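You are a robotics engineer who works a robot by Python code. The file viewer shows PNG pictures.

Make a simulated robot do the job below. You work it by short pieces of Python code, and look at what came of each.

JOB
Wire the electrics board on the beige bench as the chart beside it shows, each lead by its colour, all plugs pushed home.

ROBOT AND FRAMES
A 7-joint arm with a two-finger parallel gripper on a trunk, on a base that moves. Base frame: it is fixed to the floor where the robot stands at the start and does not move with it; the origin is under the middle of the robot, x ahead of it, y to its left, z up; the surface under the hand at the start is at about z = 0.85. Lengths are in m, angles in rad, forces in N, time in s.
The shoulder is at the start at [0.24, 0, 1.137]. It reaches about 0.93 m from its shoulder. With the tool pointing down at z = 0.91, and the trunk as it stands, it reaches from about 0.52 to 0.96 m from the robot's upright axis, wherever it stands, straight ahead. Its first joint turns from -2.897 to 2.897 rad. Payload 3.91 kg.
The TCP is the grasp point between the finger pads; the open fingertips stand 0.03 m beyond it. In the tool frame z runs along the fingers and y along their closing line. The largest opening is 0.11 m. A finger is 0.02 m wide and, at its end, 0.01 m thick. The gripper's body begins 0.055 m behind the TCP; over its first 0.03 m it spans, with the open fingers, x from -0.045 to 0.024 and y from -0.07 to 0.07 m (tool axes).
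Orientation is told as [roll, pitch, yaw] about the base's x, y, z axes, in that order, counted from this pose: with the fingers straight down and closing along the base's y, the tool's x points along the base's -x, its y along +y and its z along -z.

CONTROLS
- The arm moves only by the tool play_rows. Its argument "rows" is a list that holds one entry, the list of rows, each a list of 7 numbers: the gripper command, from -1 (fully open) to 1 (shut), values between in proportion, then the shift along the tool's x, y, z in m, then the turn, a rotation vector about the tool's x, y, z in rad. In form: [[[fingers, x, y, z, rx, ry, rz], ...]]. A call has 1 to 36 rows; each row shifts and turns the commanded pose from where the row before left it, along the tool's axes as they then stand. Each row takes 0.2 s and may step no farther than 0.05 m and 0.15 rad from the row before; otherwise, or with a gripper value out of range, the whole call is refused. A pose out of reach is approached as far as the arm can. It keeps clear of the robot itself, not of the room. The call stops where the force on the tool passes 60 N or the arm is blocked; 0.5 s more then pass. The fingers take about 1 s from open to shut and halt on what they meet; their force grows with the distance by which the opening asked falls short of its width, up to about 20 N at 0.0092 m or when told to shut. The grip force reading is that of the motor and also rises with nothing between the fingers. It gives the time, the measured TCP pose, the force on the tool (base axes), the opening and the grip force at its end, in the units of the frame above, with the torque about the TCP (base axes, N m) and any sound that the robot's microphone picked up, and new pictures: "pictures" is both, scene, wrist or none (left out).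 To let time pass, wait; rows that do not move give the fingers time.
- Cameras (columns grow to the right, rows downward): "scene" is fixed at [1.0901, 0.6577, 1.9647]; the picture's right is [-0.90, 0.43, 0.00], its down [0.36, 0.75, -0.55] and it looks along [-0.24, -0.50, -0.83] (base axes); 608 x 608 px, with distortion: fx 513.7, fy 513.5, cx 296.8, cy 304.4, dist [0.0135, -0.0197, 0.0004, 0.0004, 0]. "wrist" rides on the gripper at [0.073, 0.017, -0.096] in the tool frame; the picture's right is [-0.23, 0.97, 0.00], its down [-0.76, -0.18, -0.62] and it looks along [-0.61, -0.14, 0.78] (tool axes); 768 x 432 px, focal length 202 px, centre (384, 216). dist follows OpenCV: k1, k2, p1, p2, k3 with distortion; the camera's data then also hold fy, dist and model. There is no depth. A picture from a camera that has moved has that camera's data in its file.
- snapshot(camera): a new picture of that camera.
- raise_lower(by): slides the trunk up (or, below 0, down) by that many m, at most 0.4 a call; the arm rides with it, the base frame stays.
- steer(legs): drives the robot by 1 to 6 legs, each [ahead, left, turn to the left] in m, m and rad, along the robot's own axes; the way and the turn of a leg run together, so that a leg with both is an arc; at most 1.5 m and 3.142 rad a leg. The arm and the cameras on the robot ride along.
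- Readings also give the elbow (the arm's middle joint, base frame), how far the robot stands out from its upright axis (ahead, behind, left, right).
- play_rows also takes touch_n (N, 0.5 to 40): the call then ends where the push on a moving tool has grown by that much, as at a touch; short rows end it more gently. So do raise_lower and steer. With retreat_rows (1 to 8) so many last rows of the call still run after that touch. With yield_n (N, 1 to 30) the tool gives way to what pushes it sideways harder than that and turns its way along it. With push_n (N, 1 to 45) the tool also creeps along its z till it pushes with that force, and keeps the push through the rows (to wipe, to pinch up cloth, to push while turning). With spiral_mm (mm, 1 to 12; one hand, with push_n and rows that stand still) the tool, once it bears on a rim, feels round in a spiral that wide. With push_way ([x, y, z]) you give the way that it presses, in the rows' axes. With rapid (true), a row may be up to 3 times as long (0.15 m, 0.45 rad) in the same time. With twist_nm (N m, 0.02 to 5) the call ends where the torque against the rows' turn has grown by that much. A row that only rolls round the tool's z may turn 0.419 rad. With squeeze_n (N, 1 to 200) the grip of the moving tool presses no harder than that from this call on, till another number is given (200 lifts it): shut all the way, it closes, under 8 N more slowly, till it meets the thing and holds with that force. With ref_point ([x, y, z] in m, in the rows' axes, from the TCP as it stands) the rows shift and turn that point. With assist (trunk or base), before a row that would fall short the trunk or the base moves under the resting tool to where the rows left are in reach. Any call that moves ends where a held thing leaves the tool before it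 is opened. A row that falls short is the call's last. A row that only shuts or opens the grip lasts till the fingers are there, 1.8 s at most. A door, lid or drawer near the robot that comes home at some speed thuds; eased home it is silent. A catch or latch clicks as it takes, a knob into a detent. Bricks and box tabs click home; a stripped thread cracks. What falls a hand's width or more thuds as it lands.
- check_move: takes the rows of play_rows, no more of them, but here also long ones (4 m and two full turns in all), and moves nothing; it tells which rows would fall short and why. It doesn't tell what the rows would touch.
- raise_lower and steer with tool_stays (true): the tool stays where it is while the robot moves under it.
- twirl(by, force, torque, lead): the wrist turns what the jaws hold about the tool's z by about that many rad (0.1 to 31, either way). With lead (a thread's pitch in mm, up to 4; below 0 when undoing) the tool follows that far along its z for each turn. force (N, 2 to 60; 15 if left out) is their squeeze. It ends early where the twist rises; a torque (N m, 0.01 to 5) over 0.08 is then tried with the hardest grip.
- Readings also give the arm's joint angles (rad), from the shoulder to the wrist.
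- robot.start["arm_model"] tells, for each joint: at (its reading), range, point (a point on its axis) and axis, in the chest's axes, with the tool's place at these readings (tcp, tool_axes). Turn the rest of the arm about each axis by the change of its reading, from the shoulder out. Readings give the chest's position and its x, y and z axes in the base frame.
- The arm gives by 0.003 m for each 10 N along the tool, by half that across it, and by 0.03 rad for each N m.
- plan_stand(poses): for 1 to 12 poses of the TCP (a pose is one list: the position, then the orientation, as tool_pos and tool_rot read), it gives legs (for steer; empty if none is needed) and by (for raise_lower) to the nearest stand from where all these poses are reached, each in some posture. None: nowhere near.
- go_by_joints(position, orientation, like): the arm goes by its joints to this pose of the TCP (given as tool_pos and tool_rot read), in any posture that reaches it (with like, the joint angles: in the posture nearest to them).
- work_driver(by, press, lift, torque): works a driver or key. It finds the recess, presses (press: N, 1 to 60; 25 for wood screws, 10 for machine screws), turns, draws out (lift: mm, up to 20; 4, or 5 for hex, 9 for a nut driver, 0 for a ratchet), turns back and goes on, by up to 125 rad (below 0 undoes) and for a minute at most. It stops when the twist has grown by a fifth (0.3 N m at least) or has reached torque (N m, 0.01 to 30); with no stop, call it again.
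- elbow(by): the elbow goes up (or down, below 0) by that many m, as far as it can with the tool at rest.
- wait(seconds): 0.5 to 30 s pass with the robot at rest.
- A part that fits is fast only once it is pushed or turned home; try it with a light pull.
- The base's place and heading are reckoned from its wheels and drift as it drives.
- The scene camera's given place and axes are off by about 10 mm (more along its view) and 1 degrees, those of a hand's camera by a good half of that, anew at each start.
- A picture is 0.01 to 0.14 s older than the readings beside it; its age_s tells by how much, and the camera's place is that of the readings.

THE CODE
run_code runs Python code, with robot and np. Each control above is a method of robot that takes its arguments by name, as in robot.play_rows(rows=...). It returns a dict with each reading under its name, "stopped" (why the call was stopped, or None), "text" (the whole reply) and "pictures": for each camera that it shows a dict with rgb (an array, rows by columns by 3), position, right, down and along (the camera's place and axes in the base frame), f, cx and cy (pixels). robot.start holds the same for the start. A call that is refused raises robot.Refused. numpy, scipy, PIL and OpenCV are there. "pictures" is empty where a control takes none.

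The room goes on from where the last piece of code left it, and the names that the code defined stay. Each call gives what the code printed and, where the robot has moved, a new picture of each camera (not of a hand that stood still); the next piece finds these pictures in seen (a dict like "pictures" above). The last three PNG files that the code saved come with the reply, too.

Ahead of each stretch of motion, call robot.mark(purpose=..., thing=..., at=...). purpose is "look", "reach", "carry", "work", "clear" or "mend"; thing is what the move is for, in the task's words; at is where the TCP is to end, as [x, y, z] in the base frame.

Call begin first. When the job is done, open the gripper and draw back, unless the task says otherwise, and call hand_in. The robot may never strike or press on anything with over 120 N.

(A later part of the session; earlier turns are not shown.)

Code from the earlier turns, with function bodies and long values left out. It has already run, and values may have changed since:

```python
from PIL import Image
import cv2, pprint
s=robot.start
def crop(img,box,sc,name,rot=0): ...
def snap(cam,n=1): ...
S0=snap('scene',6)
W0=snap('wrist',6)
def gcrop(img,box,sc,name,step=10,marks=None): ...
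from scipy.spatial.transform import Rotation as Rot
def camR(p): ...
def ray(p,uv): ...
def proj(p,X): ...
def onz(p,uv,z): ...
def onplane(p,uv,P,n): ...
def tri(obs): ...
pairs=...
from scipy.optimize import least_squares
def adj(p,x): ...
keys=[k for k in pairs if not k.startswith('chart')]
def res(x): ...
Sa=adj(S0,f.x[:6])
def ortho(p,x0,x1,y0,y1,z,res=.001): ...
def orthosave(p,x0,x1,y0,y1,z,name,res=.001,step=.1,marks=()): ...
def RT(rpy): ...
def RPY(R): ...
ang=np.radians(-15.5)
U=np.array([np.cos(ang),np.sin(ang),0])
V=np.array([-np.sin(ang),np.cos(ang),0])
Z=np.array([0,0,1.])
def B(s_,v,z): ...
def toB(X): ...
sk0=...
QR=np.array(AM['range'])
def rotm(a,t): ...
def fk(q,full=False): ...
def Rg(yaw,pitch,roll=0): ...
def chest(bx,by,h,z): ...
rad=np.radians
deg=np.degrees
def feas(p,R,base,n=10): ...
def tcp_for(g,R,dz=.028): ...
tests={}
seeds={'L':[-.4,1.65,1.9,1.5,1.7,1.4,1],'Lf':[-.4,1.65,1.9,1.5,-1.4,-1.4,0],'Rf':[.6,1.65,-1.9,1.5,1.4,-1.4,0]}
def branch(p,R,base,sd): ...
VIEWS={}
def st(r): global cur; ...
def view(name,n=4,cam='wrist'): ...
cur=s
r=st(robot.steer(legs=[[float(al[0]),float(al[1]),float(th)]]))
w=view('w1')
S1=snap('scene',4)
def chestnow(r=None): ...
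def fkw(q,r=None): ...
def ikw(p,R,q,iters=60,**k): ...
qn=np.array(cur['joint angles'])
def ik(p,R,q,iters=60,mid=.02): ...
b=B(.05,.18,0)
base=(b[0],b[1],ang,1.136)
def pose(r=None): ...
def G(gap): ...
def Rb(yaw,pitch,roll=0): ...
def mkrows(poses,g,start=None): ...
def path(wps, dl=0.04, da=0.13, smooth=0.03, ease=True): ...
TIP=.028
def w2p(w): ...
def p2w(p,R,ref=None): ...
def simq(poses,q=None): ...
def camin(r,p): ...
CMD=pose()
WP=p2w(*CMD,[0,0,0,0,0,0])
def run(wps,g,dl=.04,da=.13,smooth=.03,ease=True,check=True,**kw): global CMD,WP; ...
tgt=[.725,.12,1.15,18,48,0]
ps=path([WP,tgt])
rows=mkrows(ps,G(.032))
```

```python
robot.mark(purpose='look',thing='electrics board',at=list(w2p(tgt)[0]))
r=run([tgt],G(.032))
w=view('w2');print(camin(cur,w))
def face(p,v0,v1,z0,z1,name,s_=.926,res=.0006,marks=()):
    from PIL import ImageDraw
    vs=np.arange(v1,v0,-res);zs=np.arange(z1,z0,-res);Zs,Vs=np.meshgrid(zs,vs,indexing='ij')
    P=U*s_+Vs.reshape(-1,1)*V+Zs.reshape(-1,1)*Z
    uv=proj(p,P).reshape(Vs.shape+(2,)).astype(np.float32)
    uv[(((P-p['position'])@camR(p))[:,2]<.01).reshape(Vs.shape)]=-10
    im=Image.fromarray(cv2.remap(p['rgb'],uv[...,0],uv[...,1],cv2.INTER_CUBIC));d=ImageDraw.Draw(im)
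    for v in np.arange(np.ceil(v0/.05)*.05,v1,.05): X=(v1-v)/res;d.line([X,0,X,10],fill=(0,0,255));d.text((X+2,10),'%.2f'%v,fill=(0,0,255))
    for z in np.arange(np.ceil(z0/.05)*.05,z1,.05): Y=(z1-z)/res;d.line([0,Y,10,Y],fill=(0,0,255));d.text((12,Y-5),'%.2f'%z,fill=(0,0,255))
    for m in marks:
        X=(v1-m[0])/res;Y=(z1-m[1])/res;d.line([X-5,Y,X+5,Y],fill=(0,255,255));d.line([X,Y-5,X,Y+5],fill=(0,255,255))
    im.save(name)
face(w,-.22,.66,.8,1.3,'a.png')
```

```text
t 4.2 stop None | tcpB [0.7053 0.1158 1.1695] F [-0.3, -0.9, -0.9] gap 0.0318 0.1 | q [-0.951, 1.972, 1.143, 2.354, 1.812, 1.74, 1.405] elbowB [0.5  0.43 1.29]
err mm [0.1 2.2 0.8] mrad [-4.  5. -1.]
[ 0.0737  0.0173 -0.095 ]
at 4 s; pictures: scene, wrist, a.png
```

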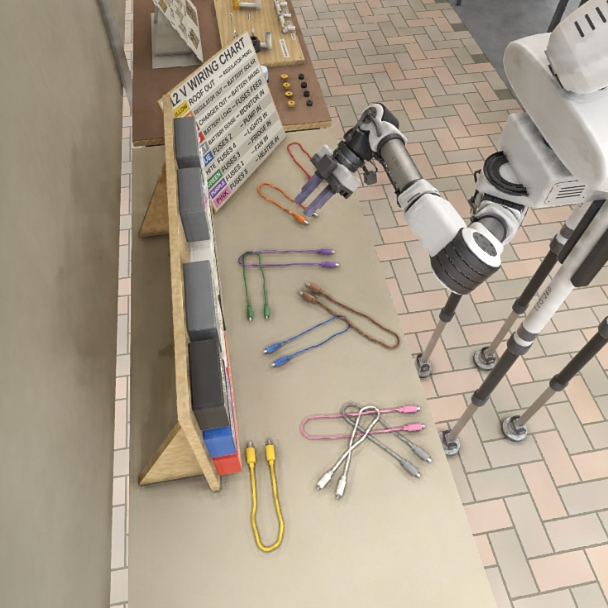

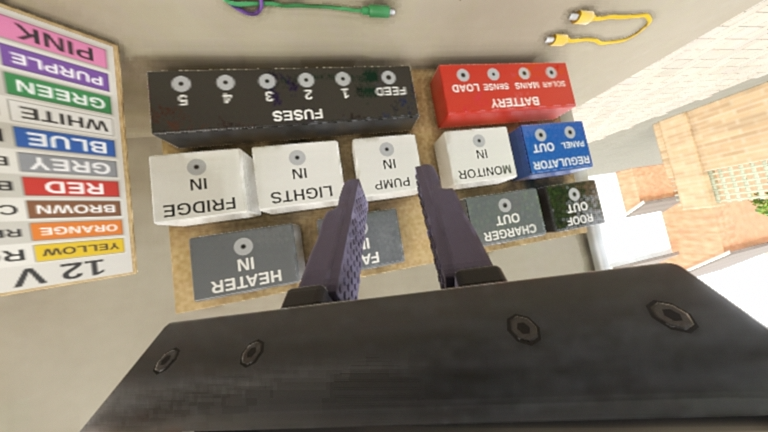

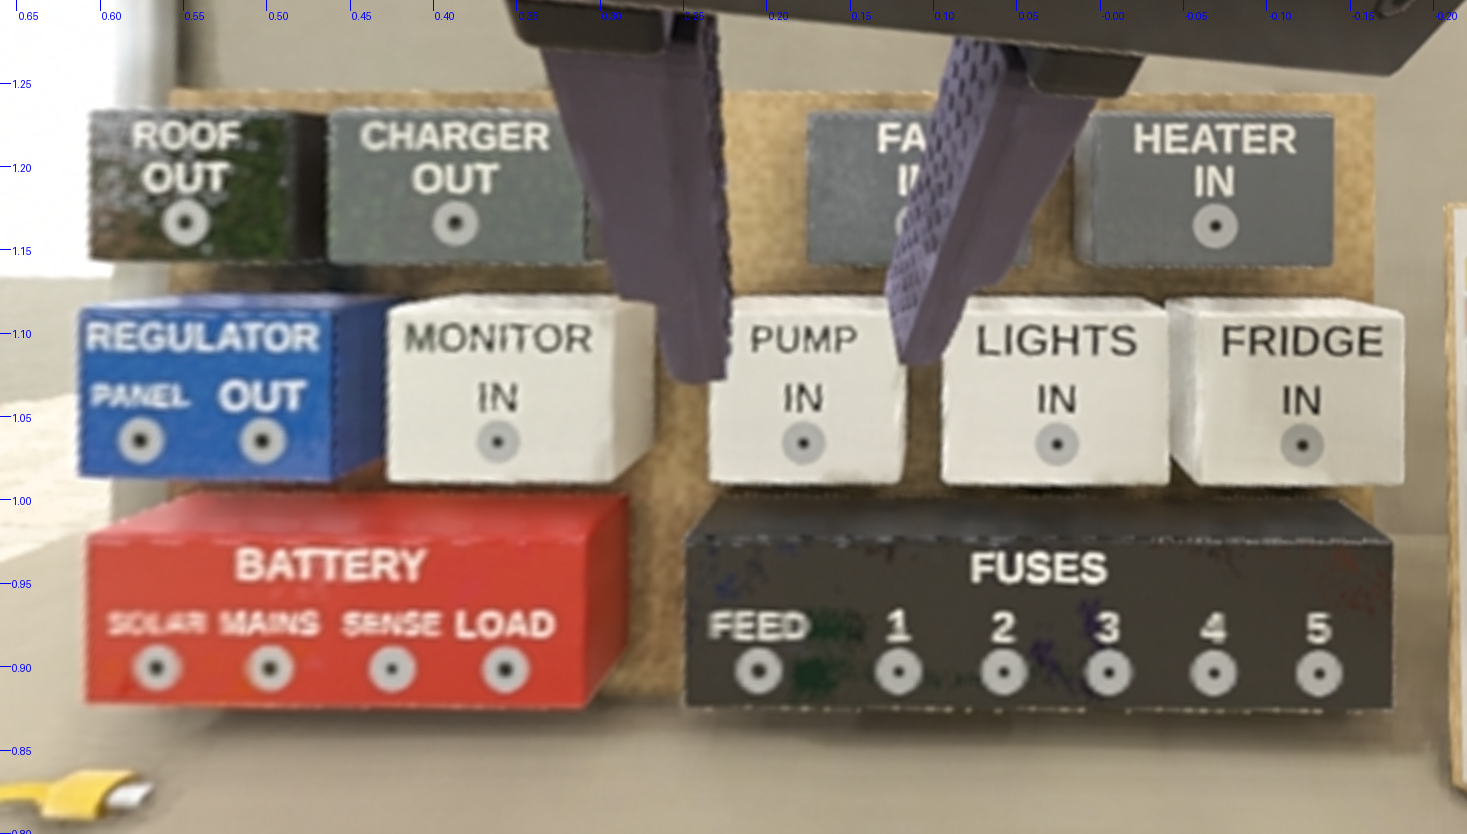

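```python
SK={'SOLAR':(.566,.9),'MAINS':(.498,.899),'SENSE':(.425,.899),'LOAD':(.357,.898),'FEED':(.205,.898),'F1':(.121,.897),'F2':(.058,.897),'F3':(-.005,.897),'F4':(-.068,.896),'F5':(-.131,.896),
'PANEL':(.576,1.036),'REGOUT':(.503,1.035),'MONITOR':(.361,1.035),'PUMP':(.178,1.034),'LIGHTS':(.026,1.033),'FRIDGE':(-.121,1.033),'ROOF':(.549,1.166),'CHARGER':(.387,1.166),'FAN':(.108,1.165),'HEATER':(-.069,1.164)}
from scipy import ndimage as ndi
def patch(p,C,e1,e2,h1,h2,res):
    a=np.arange(-h1,h1+1e-9,res);b=np.arange(-h2,h2+1e-9,res);Bb,Aa=np.meshgrid(b,a,indexing='ij')
    P=C+Aa.reshape(-1,1)*e1+Bb.reshape(-1,1)*e2
    uv=proj(p,P).reshape(Aa.shape+(2,)).astype(np.float32)
    return cv2.remap(p['rgb'].astype(np.float32),uv[...,0],uv[...,1],cv2.INTER_CUBIC),Aa,Bb
def findsock(p,C,rng=.012):
    im,A,Bb=patch(p,C,-V,-Z,.03,.03,.0004);g=im.mean(2)
    d=ndi.gaussian_filter(g,4)-ndi.gaussian_filter(g,14)
    d[np.hypot(A,Bb)>rng]=0;i=np.unravel_index(d.argmin(),d.shape);a,b=A[i],Bb[i]
    for _ in range(5):
        rr=np.hypot(A-a,Bb-b);ring=np.median(g[(rr>.007)&(rr<.011)]);wg=np.clip(ring*.92-g,0,None)*(rr<.0075)
        if wg.sum()==0:return None
        a=(wg*A).sum()/wg.sum();b=(wg*Bb).sum()/wg.sum()
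    X=C-V*a-Z*b;im=np.clip(im,0,255).astype(np.uint8).copy()
    c=(int(round((a+.03)/.0004*16)),int(round((b+.03)/.0004*16)));cv2.circle(im,c,int(.0135/.0004*16),(0,255,255),1,cv2.LINE_AA,4);cv2.circle(im,c,16,(0,255,255),-1,cv2.LINE_AA,4)
    return proj(p,X),X,im
def sheet(ims,name,n=10,sc=1):
    h,wd=ims[0].shape[:2];S_=np.zeros((h*((len(ims)+n-1)//n),wd*min(n,len(ims)),3),np.uint8)
    for i,m in enumerate(ims):S_[i//n*h:i//n*h+h,i%n*wd:i%n*wd+wd]=m
    im=Image.fromarray(S_);im.resize((int(im.width*sc),int(im.height*sc)),Image.BICUBIC).save(name)
OBS={};ims=[]
def sockobs(vn,names,p=None,pos=None,rng=.012):
    for k in names:
        o=findsock(p or VIEWS[vn],pos[k] if pos else B(.926,*SK[k]),rng)
        if o is None: continue
        OBS[vn,k]=o[0];cv2.putText(o[2],vn+k,(2,12),0,.4,(255,0,255));ims.append(o[2])
sockobs('w2',[k for k in SK if k!='FAN'])
sockobs('w0',list(sk0)[:9]+['HEATER'],pos={**{k:onplane(VIEWS['w0'],uv,U*.926,U) for k,uv in sk0.items()},'HEATER':onplane(VIEWS['w0'],sk0['TOPR'],U*.926,U)})
sk1={'SOLAR':(637,162),'MAINS':(608,167.5),'SENSE':(577.5,173),'PANEL':(706.5,187.7),'REGOUT':(665.5,194.3),'PUMP':(506,221),'FAN':(501,271),'HEATER':(410,284),'LIGHTS':(443,232),'FRIDGE':(383,241.5),'F5':(380,211),'F4':(400.5,208),'F3':(421,204.5),'F2':(442,201),'F1':(464,197),'FEED':(493,191)}
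sockobs('w1',list(sk1),pos={k:onplane(VIEWS['w1'],uv,U*.926,U) for k,uv in sk1.items()})
sheet(ims,'a.png')
gcrop(VIEWS['w2']['rgb'],(310,150,470,250),9,'b.png')
im=np.hstack([VIEWS['w1']['rgb'][140:240,260:330],VIEWS['w1']['rgb'][140:240,470:560]])
gcrop(im,(0,0,160,100),9,'c.png')
```

```text
at 4 s; pictures: a.png, b.png, c.png
```

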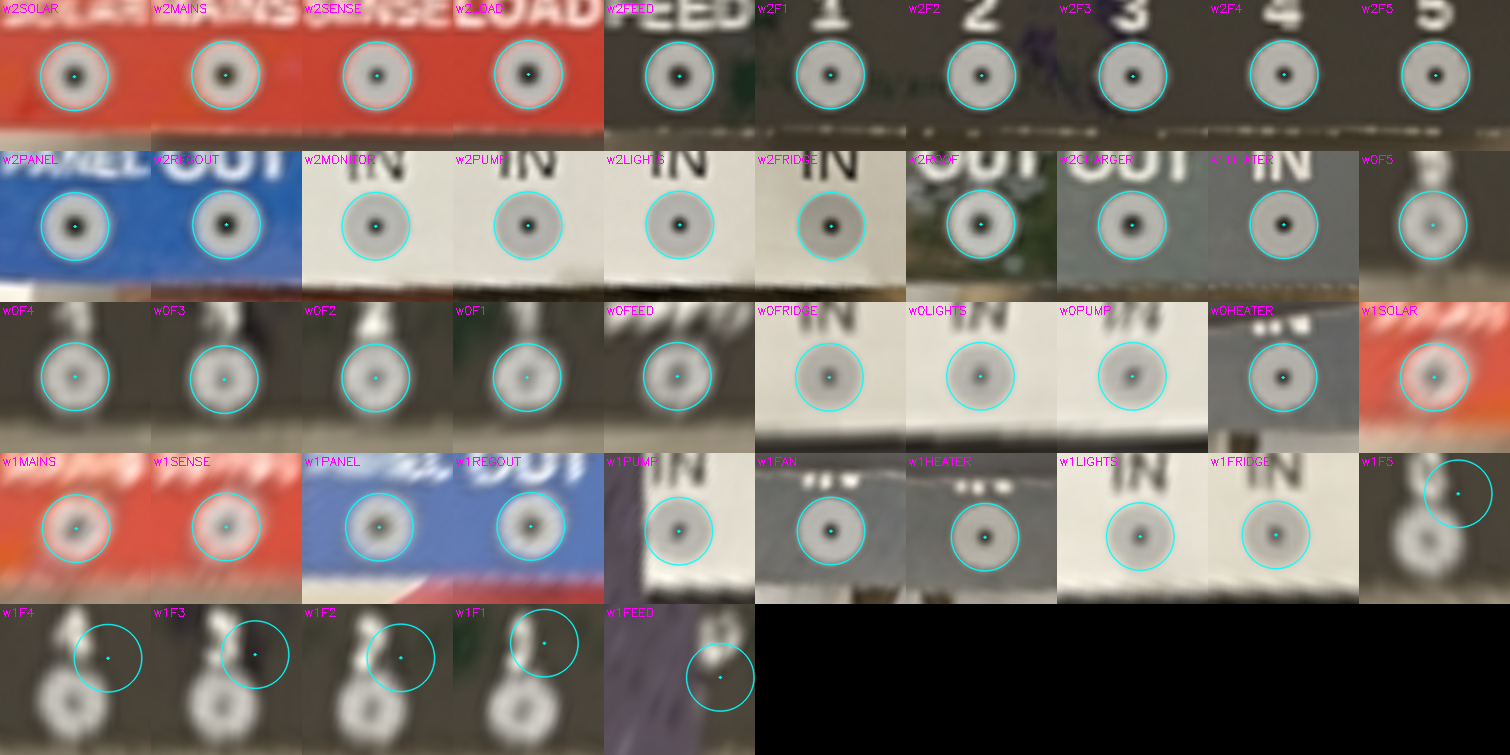

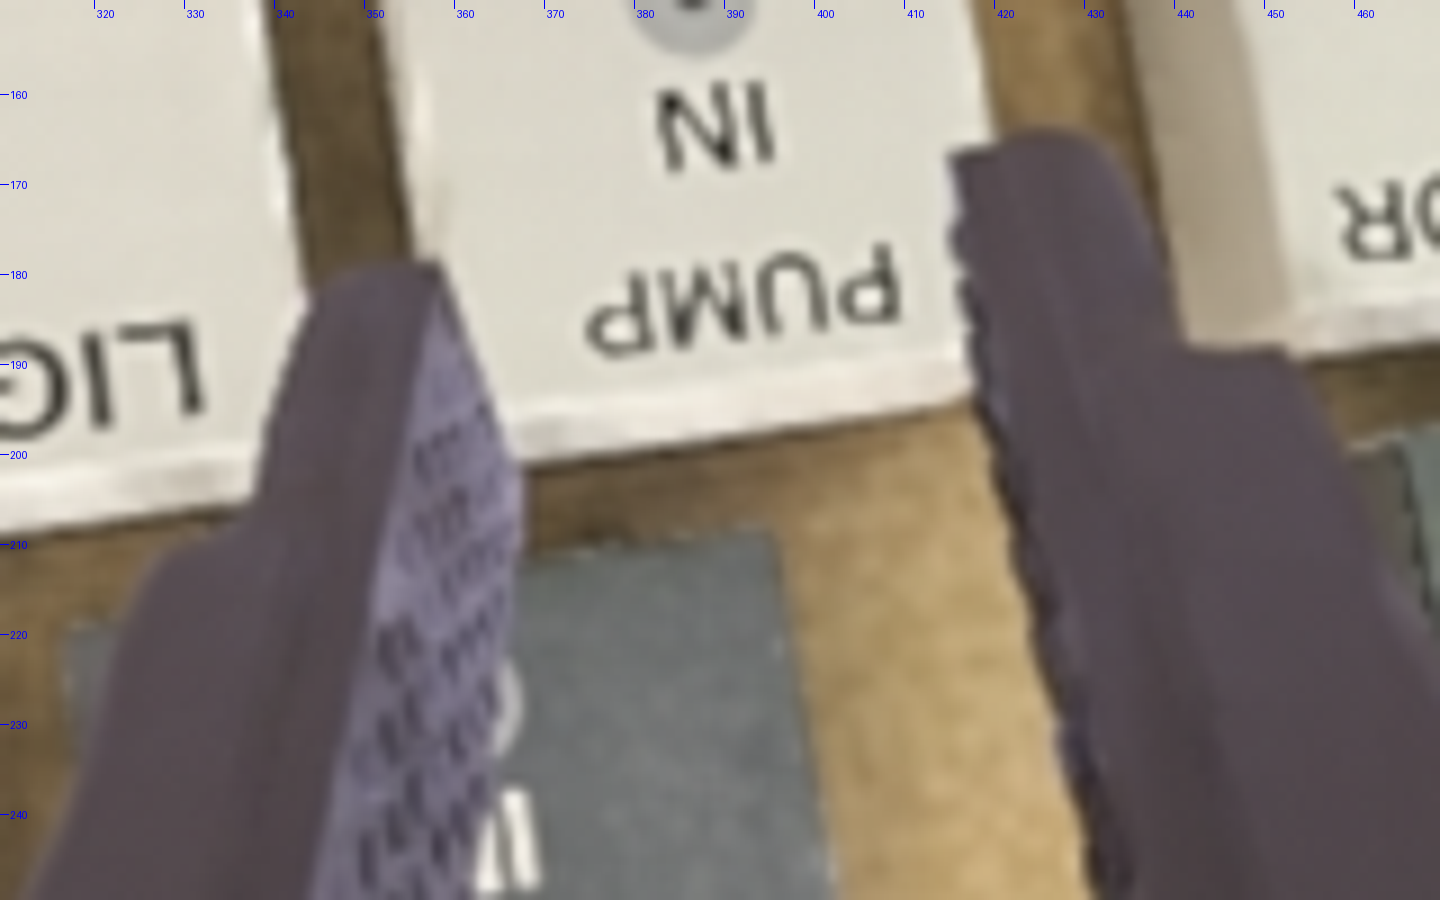

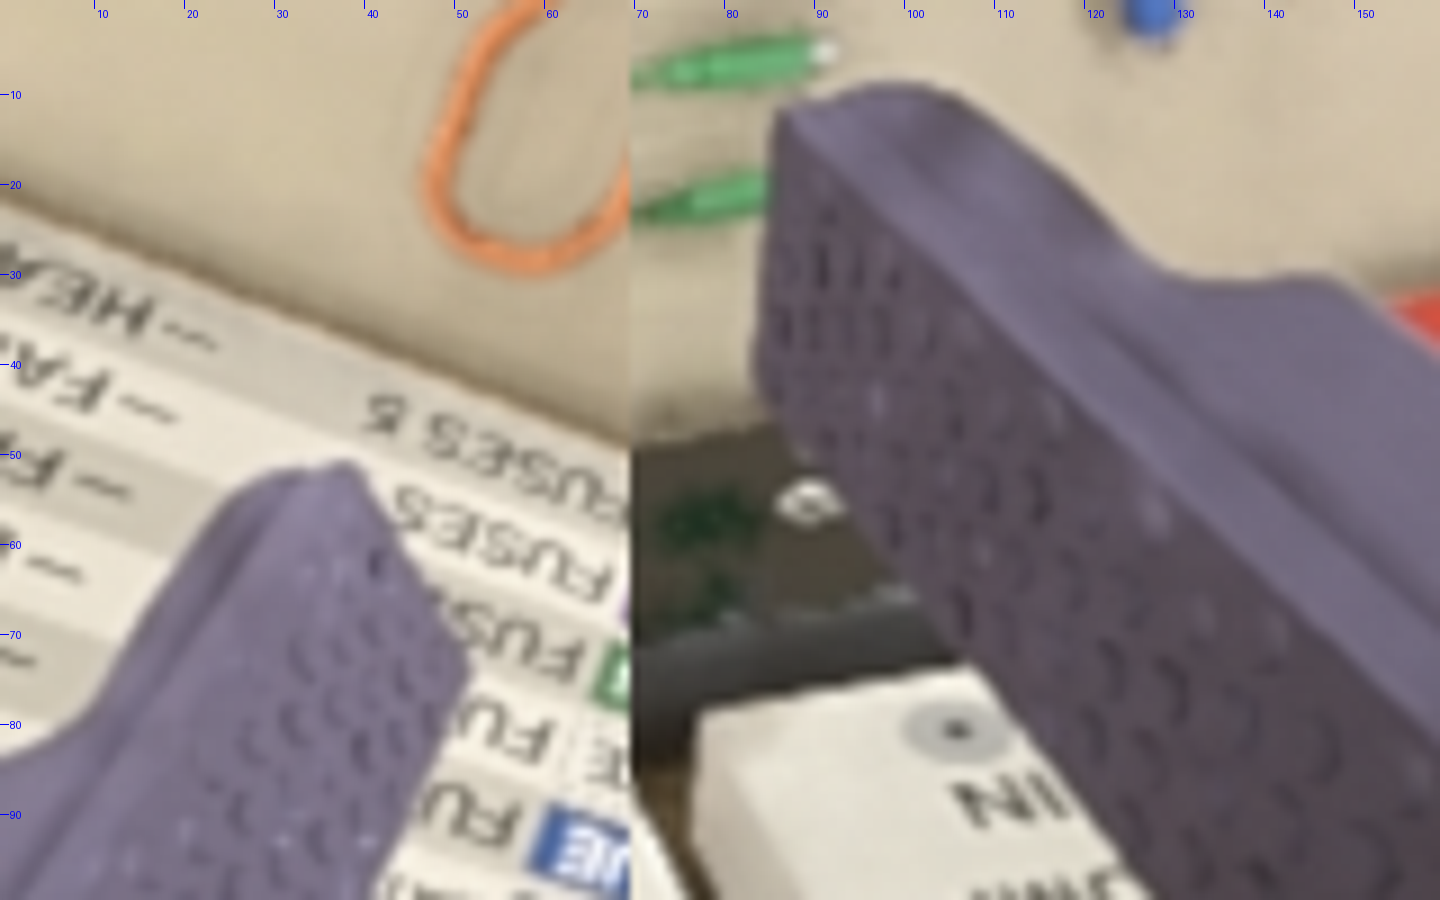

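```python
ims=[]
del OBS['w1','FEED']
sockobs('w1',['F1','F2','F3','F4','F5'],pos={k:onplane(VIEWS['w1'],sk1[k],U*.926,U)+V*.002-Z*.012 for k in sk1},rng=.005)
sheet(ims,'a.png')
FING=[(.1101,-1,1,(298.5,190.3)),(.1101,-1,-1,(312.2,214)),(.1101,1,1,(485.7,151.3)),(.1101,1,-1,(483,182)),(.0318,-1,1,(358.3,178)),(.0318,-1,-1,(367.7,202)),(.0318,1,1,(414.6,166.3))]
CT=dict(position=np.array([.073,.017,-.096]),f=201.8,cx=384.,cy=216.)
Rn=np.mean([pose(v['rd'])[1].T@camR(v) for v in VIEWS.values()],0);u_,_,vt_=np.linalg.svd(Rn);Rn=u_@vt_
CT['right'],CT['down'],CT['along']=Rn.T;print(Rn)
def fres(x):
    c=adj(CT,x[:6]);r=[]
    for g,sy,sx,uv in FING: r+=list((proj(c,[sx*x[6],sy*(g/2+x[8]),x[7]])-uv)/.5)
    return np.r_[r,x[:3]/[.004,.004,.008],x[3:6]/.008,(x[7]-.03)/.0003,x[8]/.001]
f=least_squares(fres,np.r_[np.zeros(6),.01,.03,0]);print(f.x,f.fun.round(1),adj(CT,f.x[:6])['position'])
gcrop(VIEWS['w1']['rgb'],(210,40,560,190),4,'b.png')
gcrop(VIEWS['w2']['rgb'],(210,0,670,70),3.3,'c.png')
```

```text
[[-0.2272 -0.761  -0.6077]
 [ 0.9738 -0.1775 -0.1418]
 [ 0.0001 -0.624   0.7814]]
[-0.0032 -0.0017  0.0211 -0.0018  0.0006 -0.0053  0.0095  0.03    0.0008] [ 0.5 -0.1 -0.2 -0.8 -0.   0.2  0.1 -1.1  0.7 -0.4 -0.8  2.4 -0.4 -0.2 -0.8 -0.4  2.6 -0.2  0.1 -0.7 -0.1  0.8] [ 0.0623  0.0112 -0.0785]
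at 4 s; pictures: a.png, b.png, c.png
```

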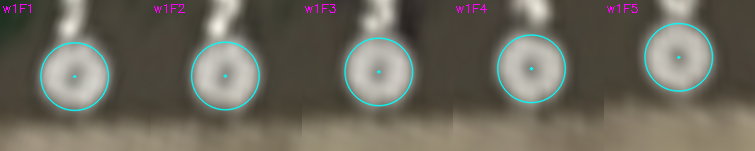

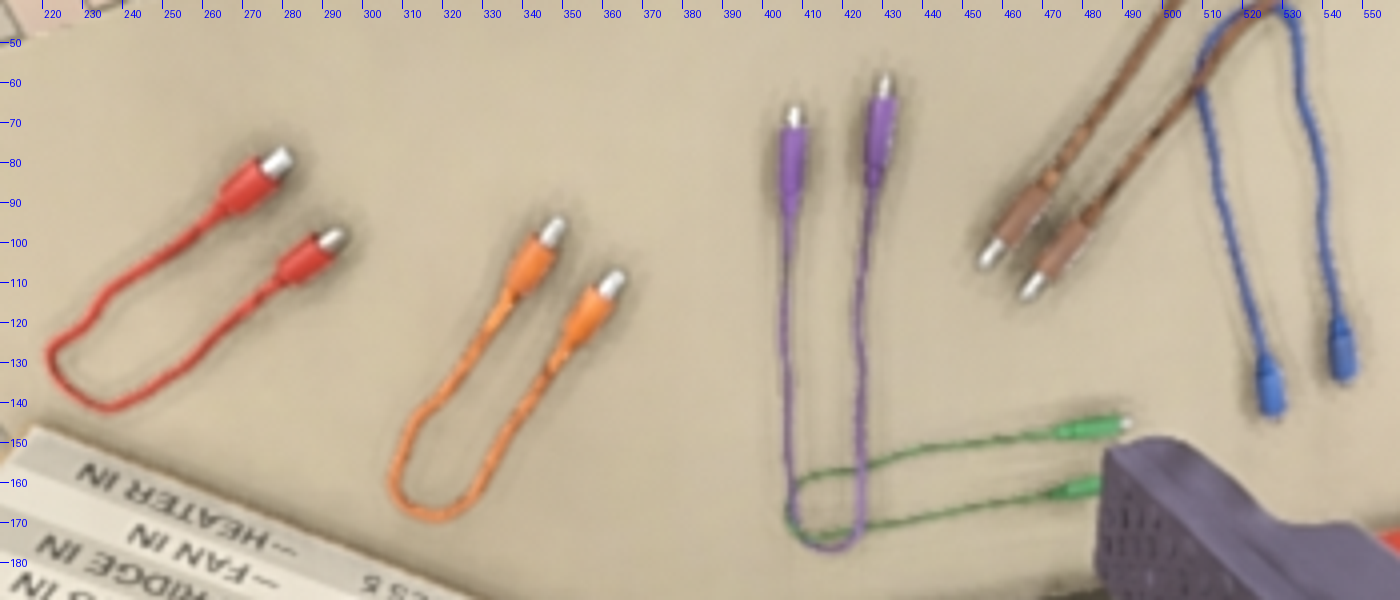

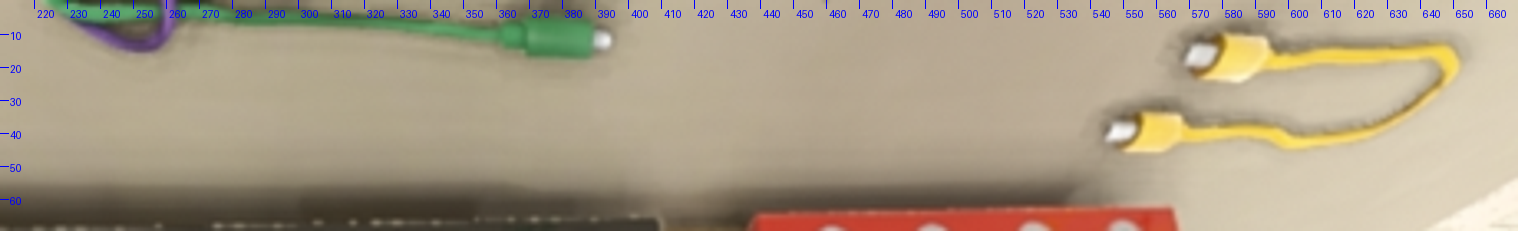

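```python
PO={} # plug centre observations
for k in keys: PO['S',k]=pairs[k][0];PO['w0',k]=pairs[k][1]
for k,uv in {'redA':(271,86),'redB':(285,104.5),'orA':(342,106),'orB':(356,118.3),'puA':(407.2,78.5),'puB':(429.3,71),'grA':(483,146.3),'brA':(464.5,93.5),'brB':(475.3,101.5),'blA':(527,137.5),'blB':(545,129),'yeA':(636,129.8),'yeB':(627,146)}.items():PO['w1',k]=uv
for k,uv in {'grB':(378.6,11.3),'yeA':(584.5,16.8),'yeB':(560.7,39.5)}.items():PO['w2',k]=uv
PO['S','yeB']=(250.3,454);PO['S','blA']=(272,348.5);PO['S','blB']=(280,361.5)
thick=lambda k:k[:2] in('re','or','br','ye')
PK=sorted({k for _,k in PO});SKN=list(SK)
ROW={k:(0 if SK[k][1]<.95 else 1 if SK[k][1]<1.1 else 2) for k in SK}
def odo(p,o,c=np.array([.09,.16,0])):
    q=dict(p);R=rotm(Z,o[2]);q['position']=R@(p['position']-c)+c+[o[0],o[1],0]
    for a in('right','down','along'):q[a]=R@np.array(p[a])
    return q
def ba(freef=False,verbose=True):
    vn=[v for v in VIEWS if any(a==v for a,_ in list(OBS)+list(PO))]
    def unpack(x):
        d={};i=0
        for n,l in[('S',6),('W',6),('odo',3),('zt',1),('pl',2),('zr',3),('v',20),('P',2*len(PK)),('fg',3),('f',1),('dv',6*len(vn))]:d[n]=x[i:i+l];i+=l
        return d
    def model(x):
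        d=unpack(x);cams={'S':adj(S0,d['S'])}
        for i,v in enumerate(vn):
            c=adj(adj(VIEWS[v],d['W']),d['dv'][6*i:6*i+6]);c['f']=c['f']*(1+d['f'][0]);cams[v]=odo(c,d['odo']) if v=='w0' else c
        sp={k:B(d['pl'][0]+d['pl'][1]*(d['v'][i]-.2),d['v'][i],d['zr'][ROW[k]]) for i,k in enumerate(SKN)}
        pp={k:np.r_[d['P'][2*i:2*i+2],d['zt'][0]+(.009 if thick(k) else .007)] for i,k in enumerate(PK)}
        return d,cams,sp,pp
    def res(x):
        d,cams,sp,pp=model(x);r=[]
        for v,c in cams.items():
            ks=[k for a,k in OBS if a==v];ps=[k for a,k in PO if a==v]
            if ks:r+=list(((np.atleast_2d(proj(c,[sp[k] for k in ks]))-[OBS[v,k] for k in ks])/.2).ravel())
            if ps:r+=list(((np.atleast_2d(proj(c,[pp[k] for k in ps]))-[PO[v,k] for k in ps])/.7).ravel())
        c=adj(CT,d['W']);c['f']*=1+d['f'][0];fg=d['fg']
        for g,sy,sx,uv in FING: r+=list((proj(c,[sx*fg[0],sy*(g/2+fg[2]),fg[1]])-uv)/.6)
        r+=list(d['S']/[.008,.008,.02,.015,.015,.015])+list(d['W']/[.005,.005,.015,.008,.008,.008])+list(d['odo']/[.004,.004,.006])+[(d['zt'][0]-.85)/.01,(fg[1]-.03)/.002,fg[2]/.001,d['f'][0]/(.1 if freef else 1e-5)]+list(d['dv']/np.tile([.0005]*3+[.001]*3,len(vn)))
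        return np.array(r)
    x0=np.r_[np.zeros(15),.85,.926,0,.9,1.035,1.165,[SK[k][0] for k in SKN],np.concatenate([onz(Sa,PO['S',k],.86)[:2] for k in PK]),.01,.03,0,0,np.zeros(6*len(vn))]
    f=least_squares(res,x0,x_scale=.001,loss='soft_l1',f_scale=2);d,cams,sp,pp=model(f.x);sd=unpack(np.sqrt(np.diag(np.linalg.inv(f.jac.T@f.jac))))
    if verbose:
        print('rms',np.sqrt(np.mean(f.fun**2)))
        for n in('S','W','odo','zt','pl','zr','fg','f'):print(n,d[n],'+-',sd[n])
        print((d['dv']*1000).round(1).reshape(-1,6))
    return d,cams,sp,pp
ba(True);D,CAMS,SP,PP=ba()
print({k:toB(v)[:2].round(4).tolist() for k,v in {**SP,**PP}.items()})
```

```text
rms 0.4563309517317619
S [ 0.0003  0.0004  0.0018  0.0155 -0.0008 -0.0088] +- [0.0065 0.0053 0.0084 0.0038 0.0049 0.0039]
W [-0.0035 -0.0008  0.0204  0.0013  0.0021 -0.0038] +- [0.0003 0.0008 0.0012 0.0022 0.0019 0.0011]
odo [ 0.0004  0.0015 -0.0057] +- [0.0012 0.0016 0.0018]
zt [0.8488] +- [0.0034]
pl [ 0.9301 -0.0008] +- [0.0012 0.0018]
zr [0.9072 1.0377 1.1629] +- [0.0018 0.0014 0.0011]
fg [0.0095 0.029  0.0009] +- [0.0002 0.0012 0.0003]
f [-0.0011] +- [0.0033]
[[ 0.  -0.1  0.2  0.3  0.3  0.5]
 [ 0.1  0.2 -0.2 -0.3  0.  -0.6]
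 [-0.1 -0.  -0.   0.1 -0.3  0.2]]
rms 0.45672115329078444
S [ 0.0004  0.      0.0015  0.0152 -0.0009 -0.0088] +- [0.0065 0.0052 0.0083 0.0037 0.0049 0.0039]
W [-0.0035 -0.0007  0.0201  0.0012  0.0024 -0.0039] +- [0.0003 0.0008 0.0008 0.0022 0.0017 0.0011]
odo [ 0.0003  0.0015 -0.0056] +- [0.0012 0.0016 0.0018]
zt [0.8488] +- [0.0033]
pl [ 0.93   -0.0008] +- [0.0012 0.0018]
zr [0.9074 1.0378 1.163 ] +- [0.0016 0.0013 0.0011]
fg [0.0095 0.0288 0.0009] +- [0.0002 0.0012 0.0003]
f [-0.] +- [0.]
[[ 0.  -0.1  0.1  0.3  0.3  0.5]
 [ 0.1  0.1 -0.2 -0.3  0.  -0.6]
 [-0.1 -0.  -0.   0.  -0.3  0.2]]
{'SOLAR': [0.9298, 0.5452], 'MAINS': [0.9298, 0.48], 'SENSE': [0.9299, 0.4101], 'LOAD': [0.9299, 0.3449], 'FEED': [0.93, 0.1998], 'F1': [0.9301, 0.1196], 'F2': [0.9302, 0.0595], 'F3': [0.9302, -0.0005], 'F4': [0.9303, -0.0606], 'F5': [0.9303, -0.1207], 'PANEL': [0.9297, 0.5551], 'REGOUT': [0.9298, 0.4849], 'MONITOR': [0.9299, 0.3498], 'PUMP': [0.9301, 0.1745], 'LIGHTS': [0.9302, 0.0295], 'FRIDGE': [0.9303, -0.1105], 'ROOF': [0.9298, 0.5295], 'CHARGER': [0.9299, 0.3745], 'FAN': [0.9301, 0.1093], 'HEATER': [0.9303, -0.0604], 'blA': [0.8255, 0.2949], 'blB': [0.8124, 0.3343], 'brA': [0.6887, 0.1333], 'brB': [0.7101, 0.1588], 'grA': [0.8238, 0.1843], 'grB': [0.8675, 0.1822], 'gyA': [0.5392, 0.6107], 'gyB': [0.5728, 0.6387], 'orA': [0.6485, -0.1475], 'orB': [0.6822, -0.1232], 'piA': [0.5369, 0.5059], 'piB': [0.5389, 0.5491], 'puA': [0.6309, 0.0113], 'puB': [0.6291, 0.0595], 'redA': [0.5756, -0.2882], 'redB': [0.6157, -0.277], 'whA': [0.7635, 0.6325], 'whB': [0.7315, 0.6526], 'yeA': [0.8655, 0.5552], 'yeB': [0.907, 0.5532]}
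at 4 s; pictures: none, as the robot has not moved
```

```python
WC=D['W'].copy();ZT=float(D['zt'][0]);CTa=adj(CT,WC);SC=D['S'].copy()
cal=lambda p:adj(p,WC)
for uv in[(166,322),(680,264),(110,395),(760,330)]:print(onplane(CTa,uv,np.array([.024,0,0]),np.array([1.,0,0])))
for uv in[(430,163.5),(436,172),(441,188),(452,188),(490,262),(505,268),(344,183),(338,204),(328,211),(299,287)]:print(uv,onplane(CTa,uv,np.array([.0095,0,0]),np.array([1.,0,0])))
def top(p,s0,s1,v0,v1,name,z=None,res=.0005,marks=(),lines=(),step=.05):
    from PIL import ImageDraw
    z=z or ZT+.007
    ss=np.arange(s1,s0,-res);vs=np.arange(v1,v0,-res);Ss,Vs=np.meshgrid(ss,vs,indexing='ij')
    P=Ss.reshape(-1,1)*U+Vs.reshape(-1,1)*V+z*Z
    uv=proj(p,P).reshape(Vs.shape+(2,)).astype(np.float32)
    uv[(((P-p['position'])@camR(p))[:,2]<.01).reshape(Vs.shape)]=-10
    im=Image.fromarray(cv2.remap(p['rgb'],uv[...,0],uv[...,1],cv2.INTER_CUBIC));d=ImageDraw.Draw(im)
    xy=lambda m:((v1-m[1])/res,(s1-m[0])/res)
    for v in np.arange(np.ceil(v0/step)*step,v1,step):
        X=(v1-v)/res;d.line([X,0,X,10],fill=(0,0,255));d.text((X+2,10),'%.2f'%v,fill=(0,0,255))
        for s_ in np.arange(np.ceil(s0/step)*step,s1,step):Y=(s1-s_)/res;d.ellipse([X-1,Y-1,X+1,Y+1],fill=(0,0,255))
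    for s_ in np.arange(np.ceil(s0/step)*step,s1,step): Y=(s1-s_)/res;d.line([0,Y,10,Y],fill=(0,0,255));d.text((12,Y-5),'%.2f'%s_,fill=(0,0,255))
    for m in marks:
        X,Y=xy(m);d.line([X-5,Y,X+5,Y],fill=(0,255,255));d.line([X,Y-5,X,Y+5],fill=(0,255,255))
    for l in lines:d.line([xy(m) for m in l],fill=(0,255,255))
    if name:im.save(name)
    return np.array(im)
Sc=adj(S1,SC)
top(Sc,.45,.96,-.55,.8,'a.png',res=.0009)
top(Sc,.78,.92,.08,.25,'b.png',res=.0002,step=.01,marks=[toB(PP['grA']),toB(PP['grB'])])
S2=snap('scene',4);gcrop(S2['rgb'],(290,95,430,235),7,'c.png')
```

```text
[ 0.024  -0.0529 -0.0573]
[ 0.024   0.0535 -0.0582]
[ 0.024  -0.0519 -0.071 ]
[ 0.024   0.0522 -0.0685]
(430, 163.5) [0.0095 0.0255 0.0282]
(436, 172) [0.0095 0.0267 0.017 ]
(441, 188) [0.0095 0.0258 0.0011]
(452, 188) [ 0.0095  0.0303 -0.0006]
(490, 262) [ 0.0095  0.0304 -0.0423]
(505, 268) [ 0.0095  0.0333 -0.045 ]
(344, 183) [ 0.0095 -0.0256  0.0262]
(338, 204) [ 0.0095 -0.0253  0.0044]
(328, 211) [ 0.0095 -0.0296 -0.0002]
(299, 287) [ 0.0095 -0.0303 -0.042 ]
at 4 s; pictures: a.png, b.png, c.png
```

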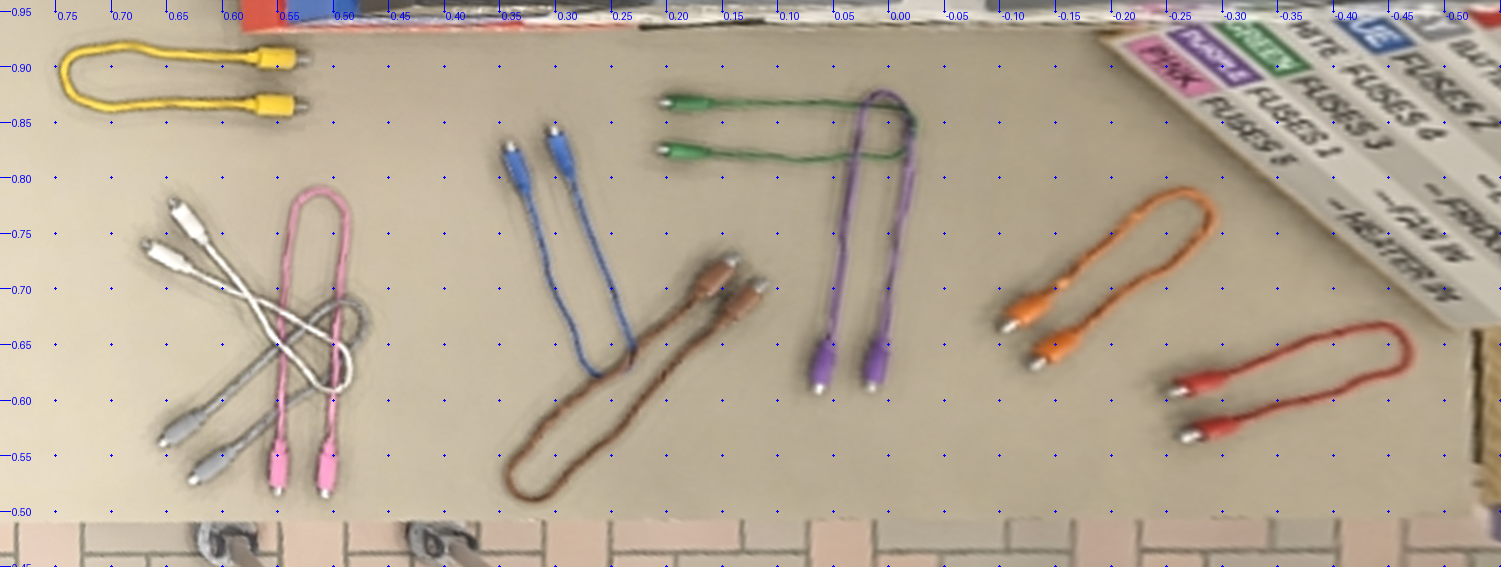

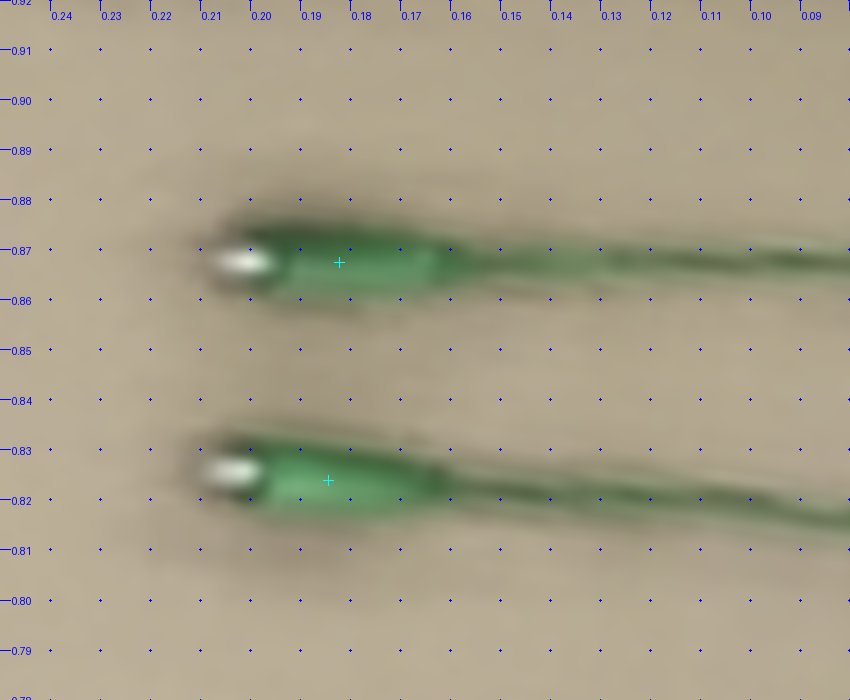

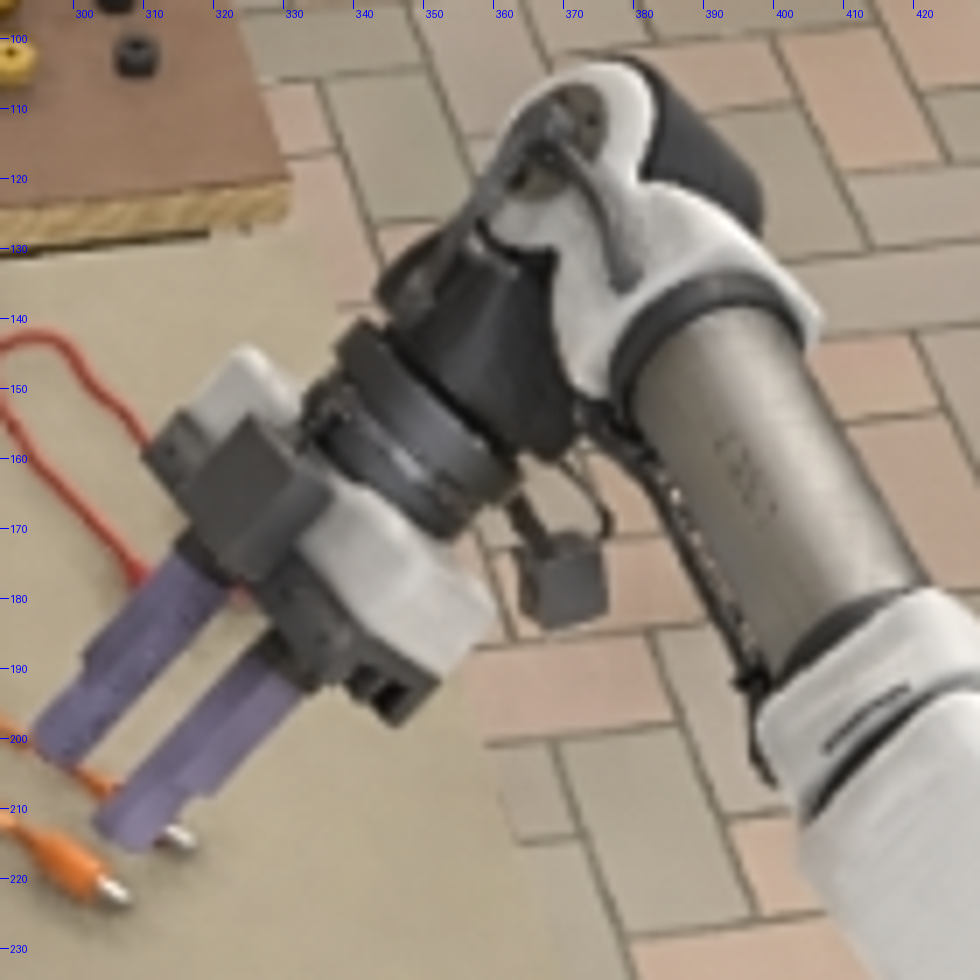

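```python
tg=[.865,.180,.897,90,30,-3]
ps=path([WP,[.79,.165,1.01,72,33,-3],tg]);print(simq(ps)[[0,len(ps)//2,-1]].round(2))
robot.mark(purpose='reach',thing='green lead',at=list(w2p([.8675,.182,.857,90,30,-3])[0]))
r=run([[.79,.165,1.01,72,33,-3],tg],G(.028))
w=view('w3');print(camin(cur,w))
gcrop(w['rgb'],(290,20,480,200),6,'a.png')
top(cal(w),.80,.91,.12,.23,'b.png',res=.00015,step=.01,marks=[toB(PP['grA']),toB(PP['grB'])])
```

```text
[[-0.92  1.98  1.19  2.34  1.81  1.76  1.34  0.    0.51  0.42  1.29]
 [-0.7   1.93  1.58  1.97  1.71  1.84  0.79  0.    0.57  0.37  1.26]
 [-0.51  1.73  1.84  1.48  1.73  1.72  0.61  0.    0.62  0.32  1.18]]
t 7.0 stop None | tcpB [0.8612 0.1672 0.9202] F [0.0, 0.1, 0.2] gap 0.0277 0.1 | q [-0.515, 1.73, 1.843, 1.489, 1.731, 1.717, 0.607] elbowB [0.62 0.32 1.18]
err mm [-2.5  1.2 -1. ] mrad [ 2.  0. -1.]
[ 0.0719  0.0158 -0.095 ]
at 7 s; pictures: scene, wrist, a.png, b.png
```

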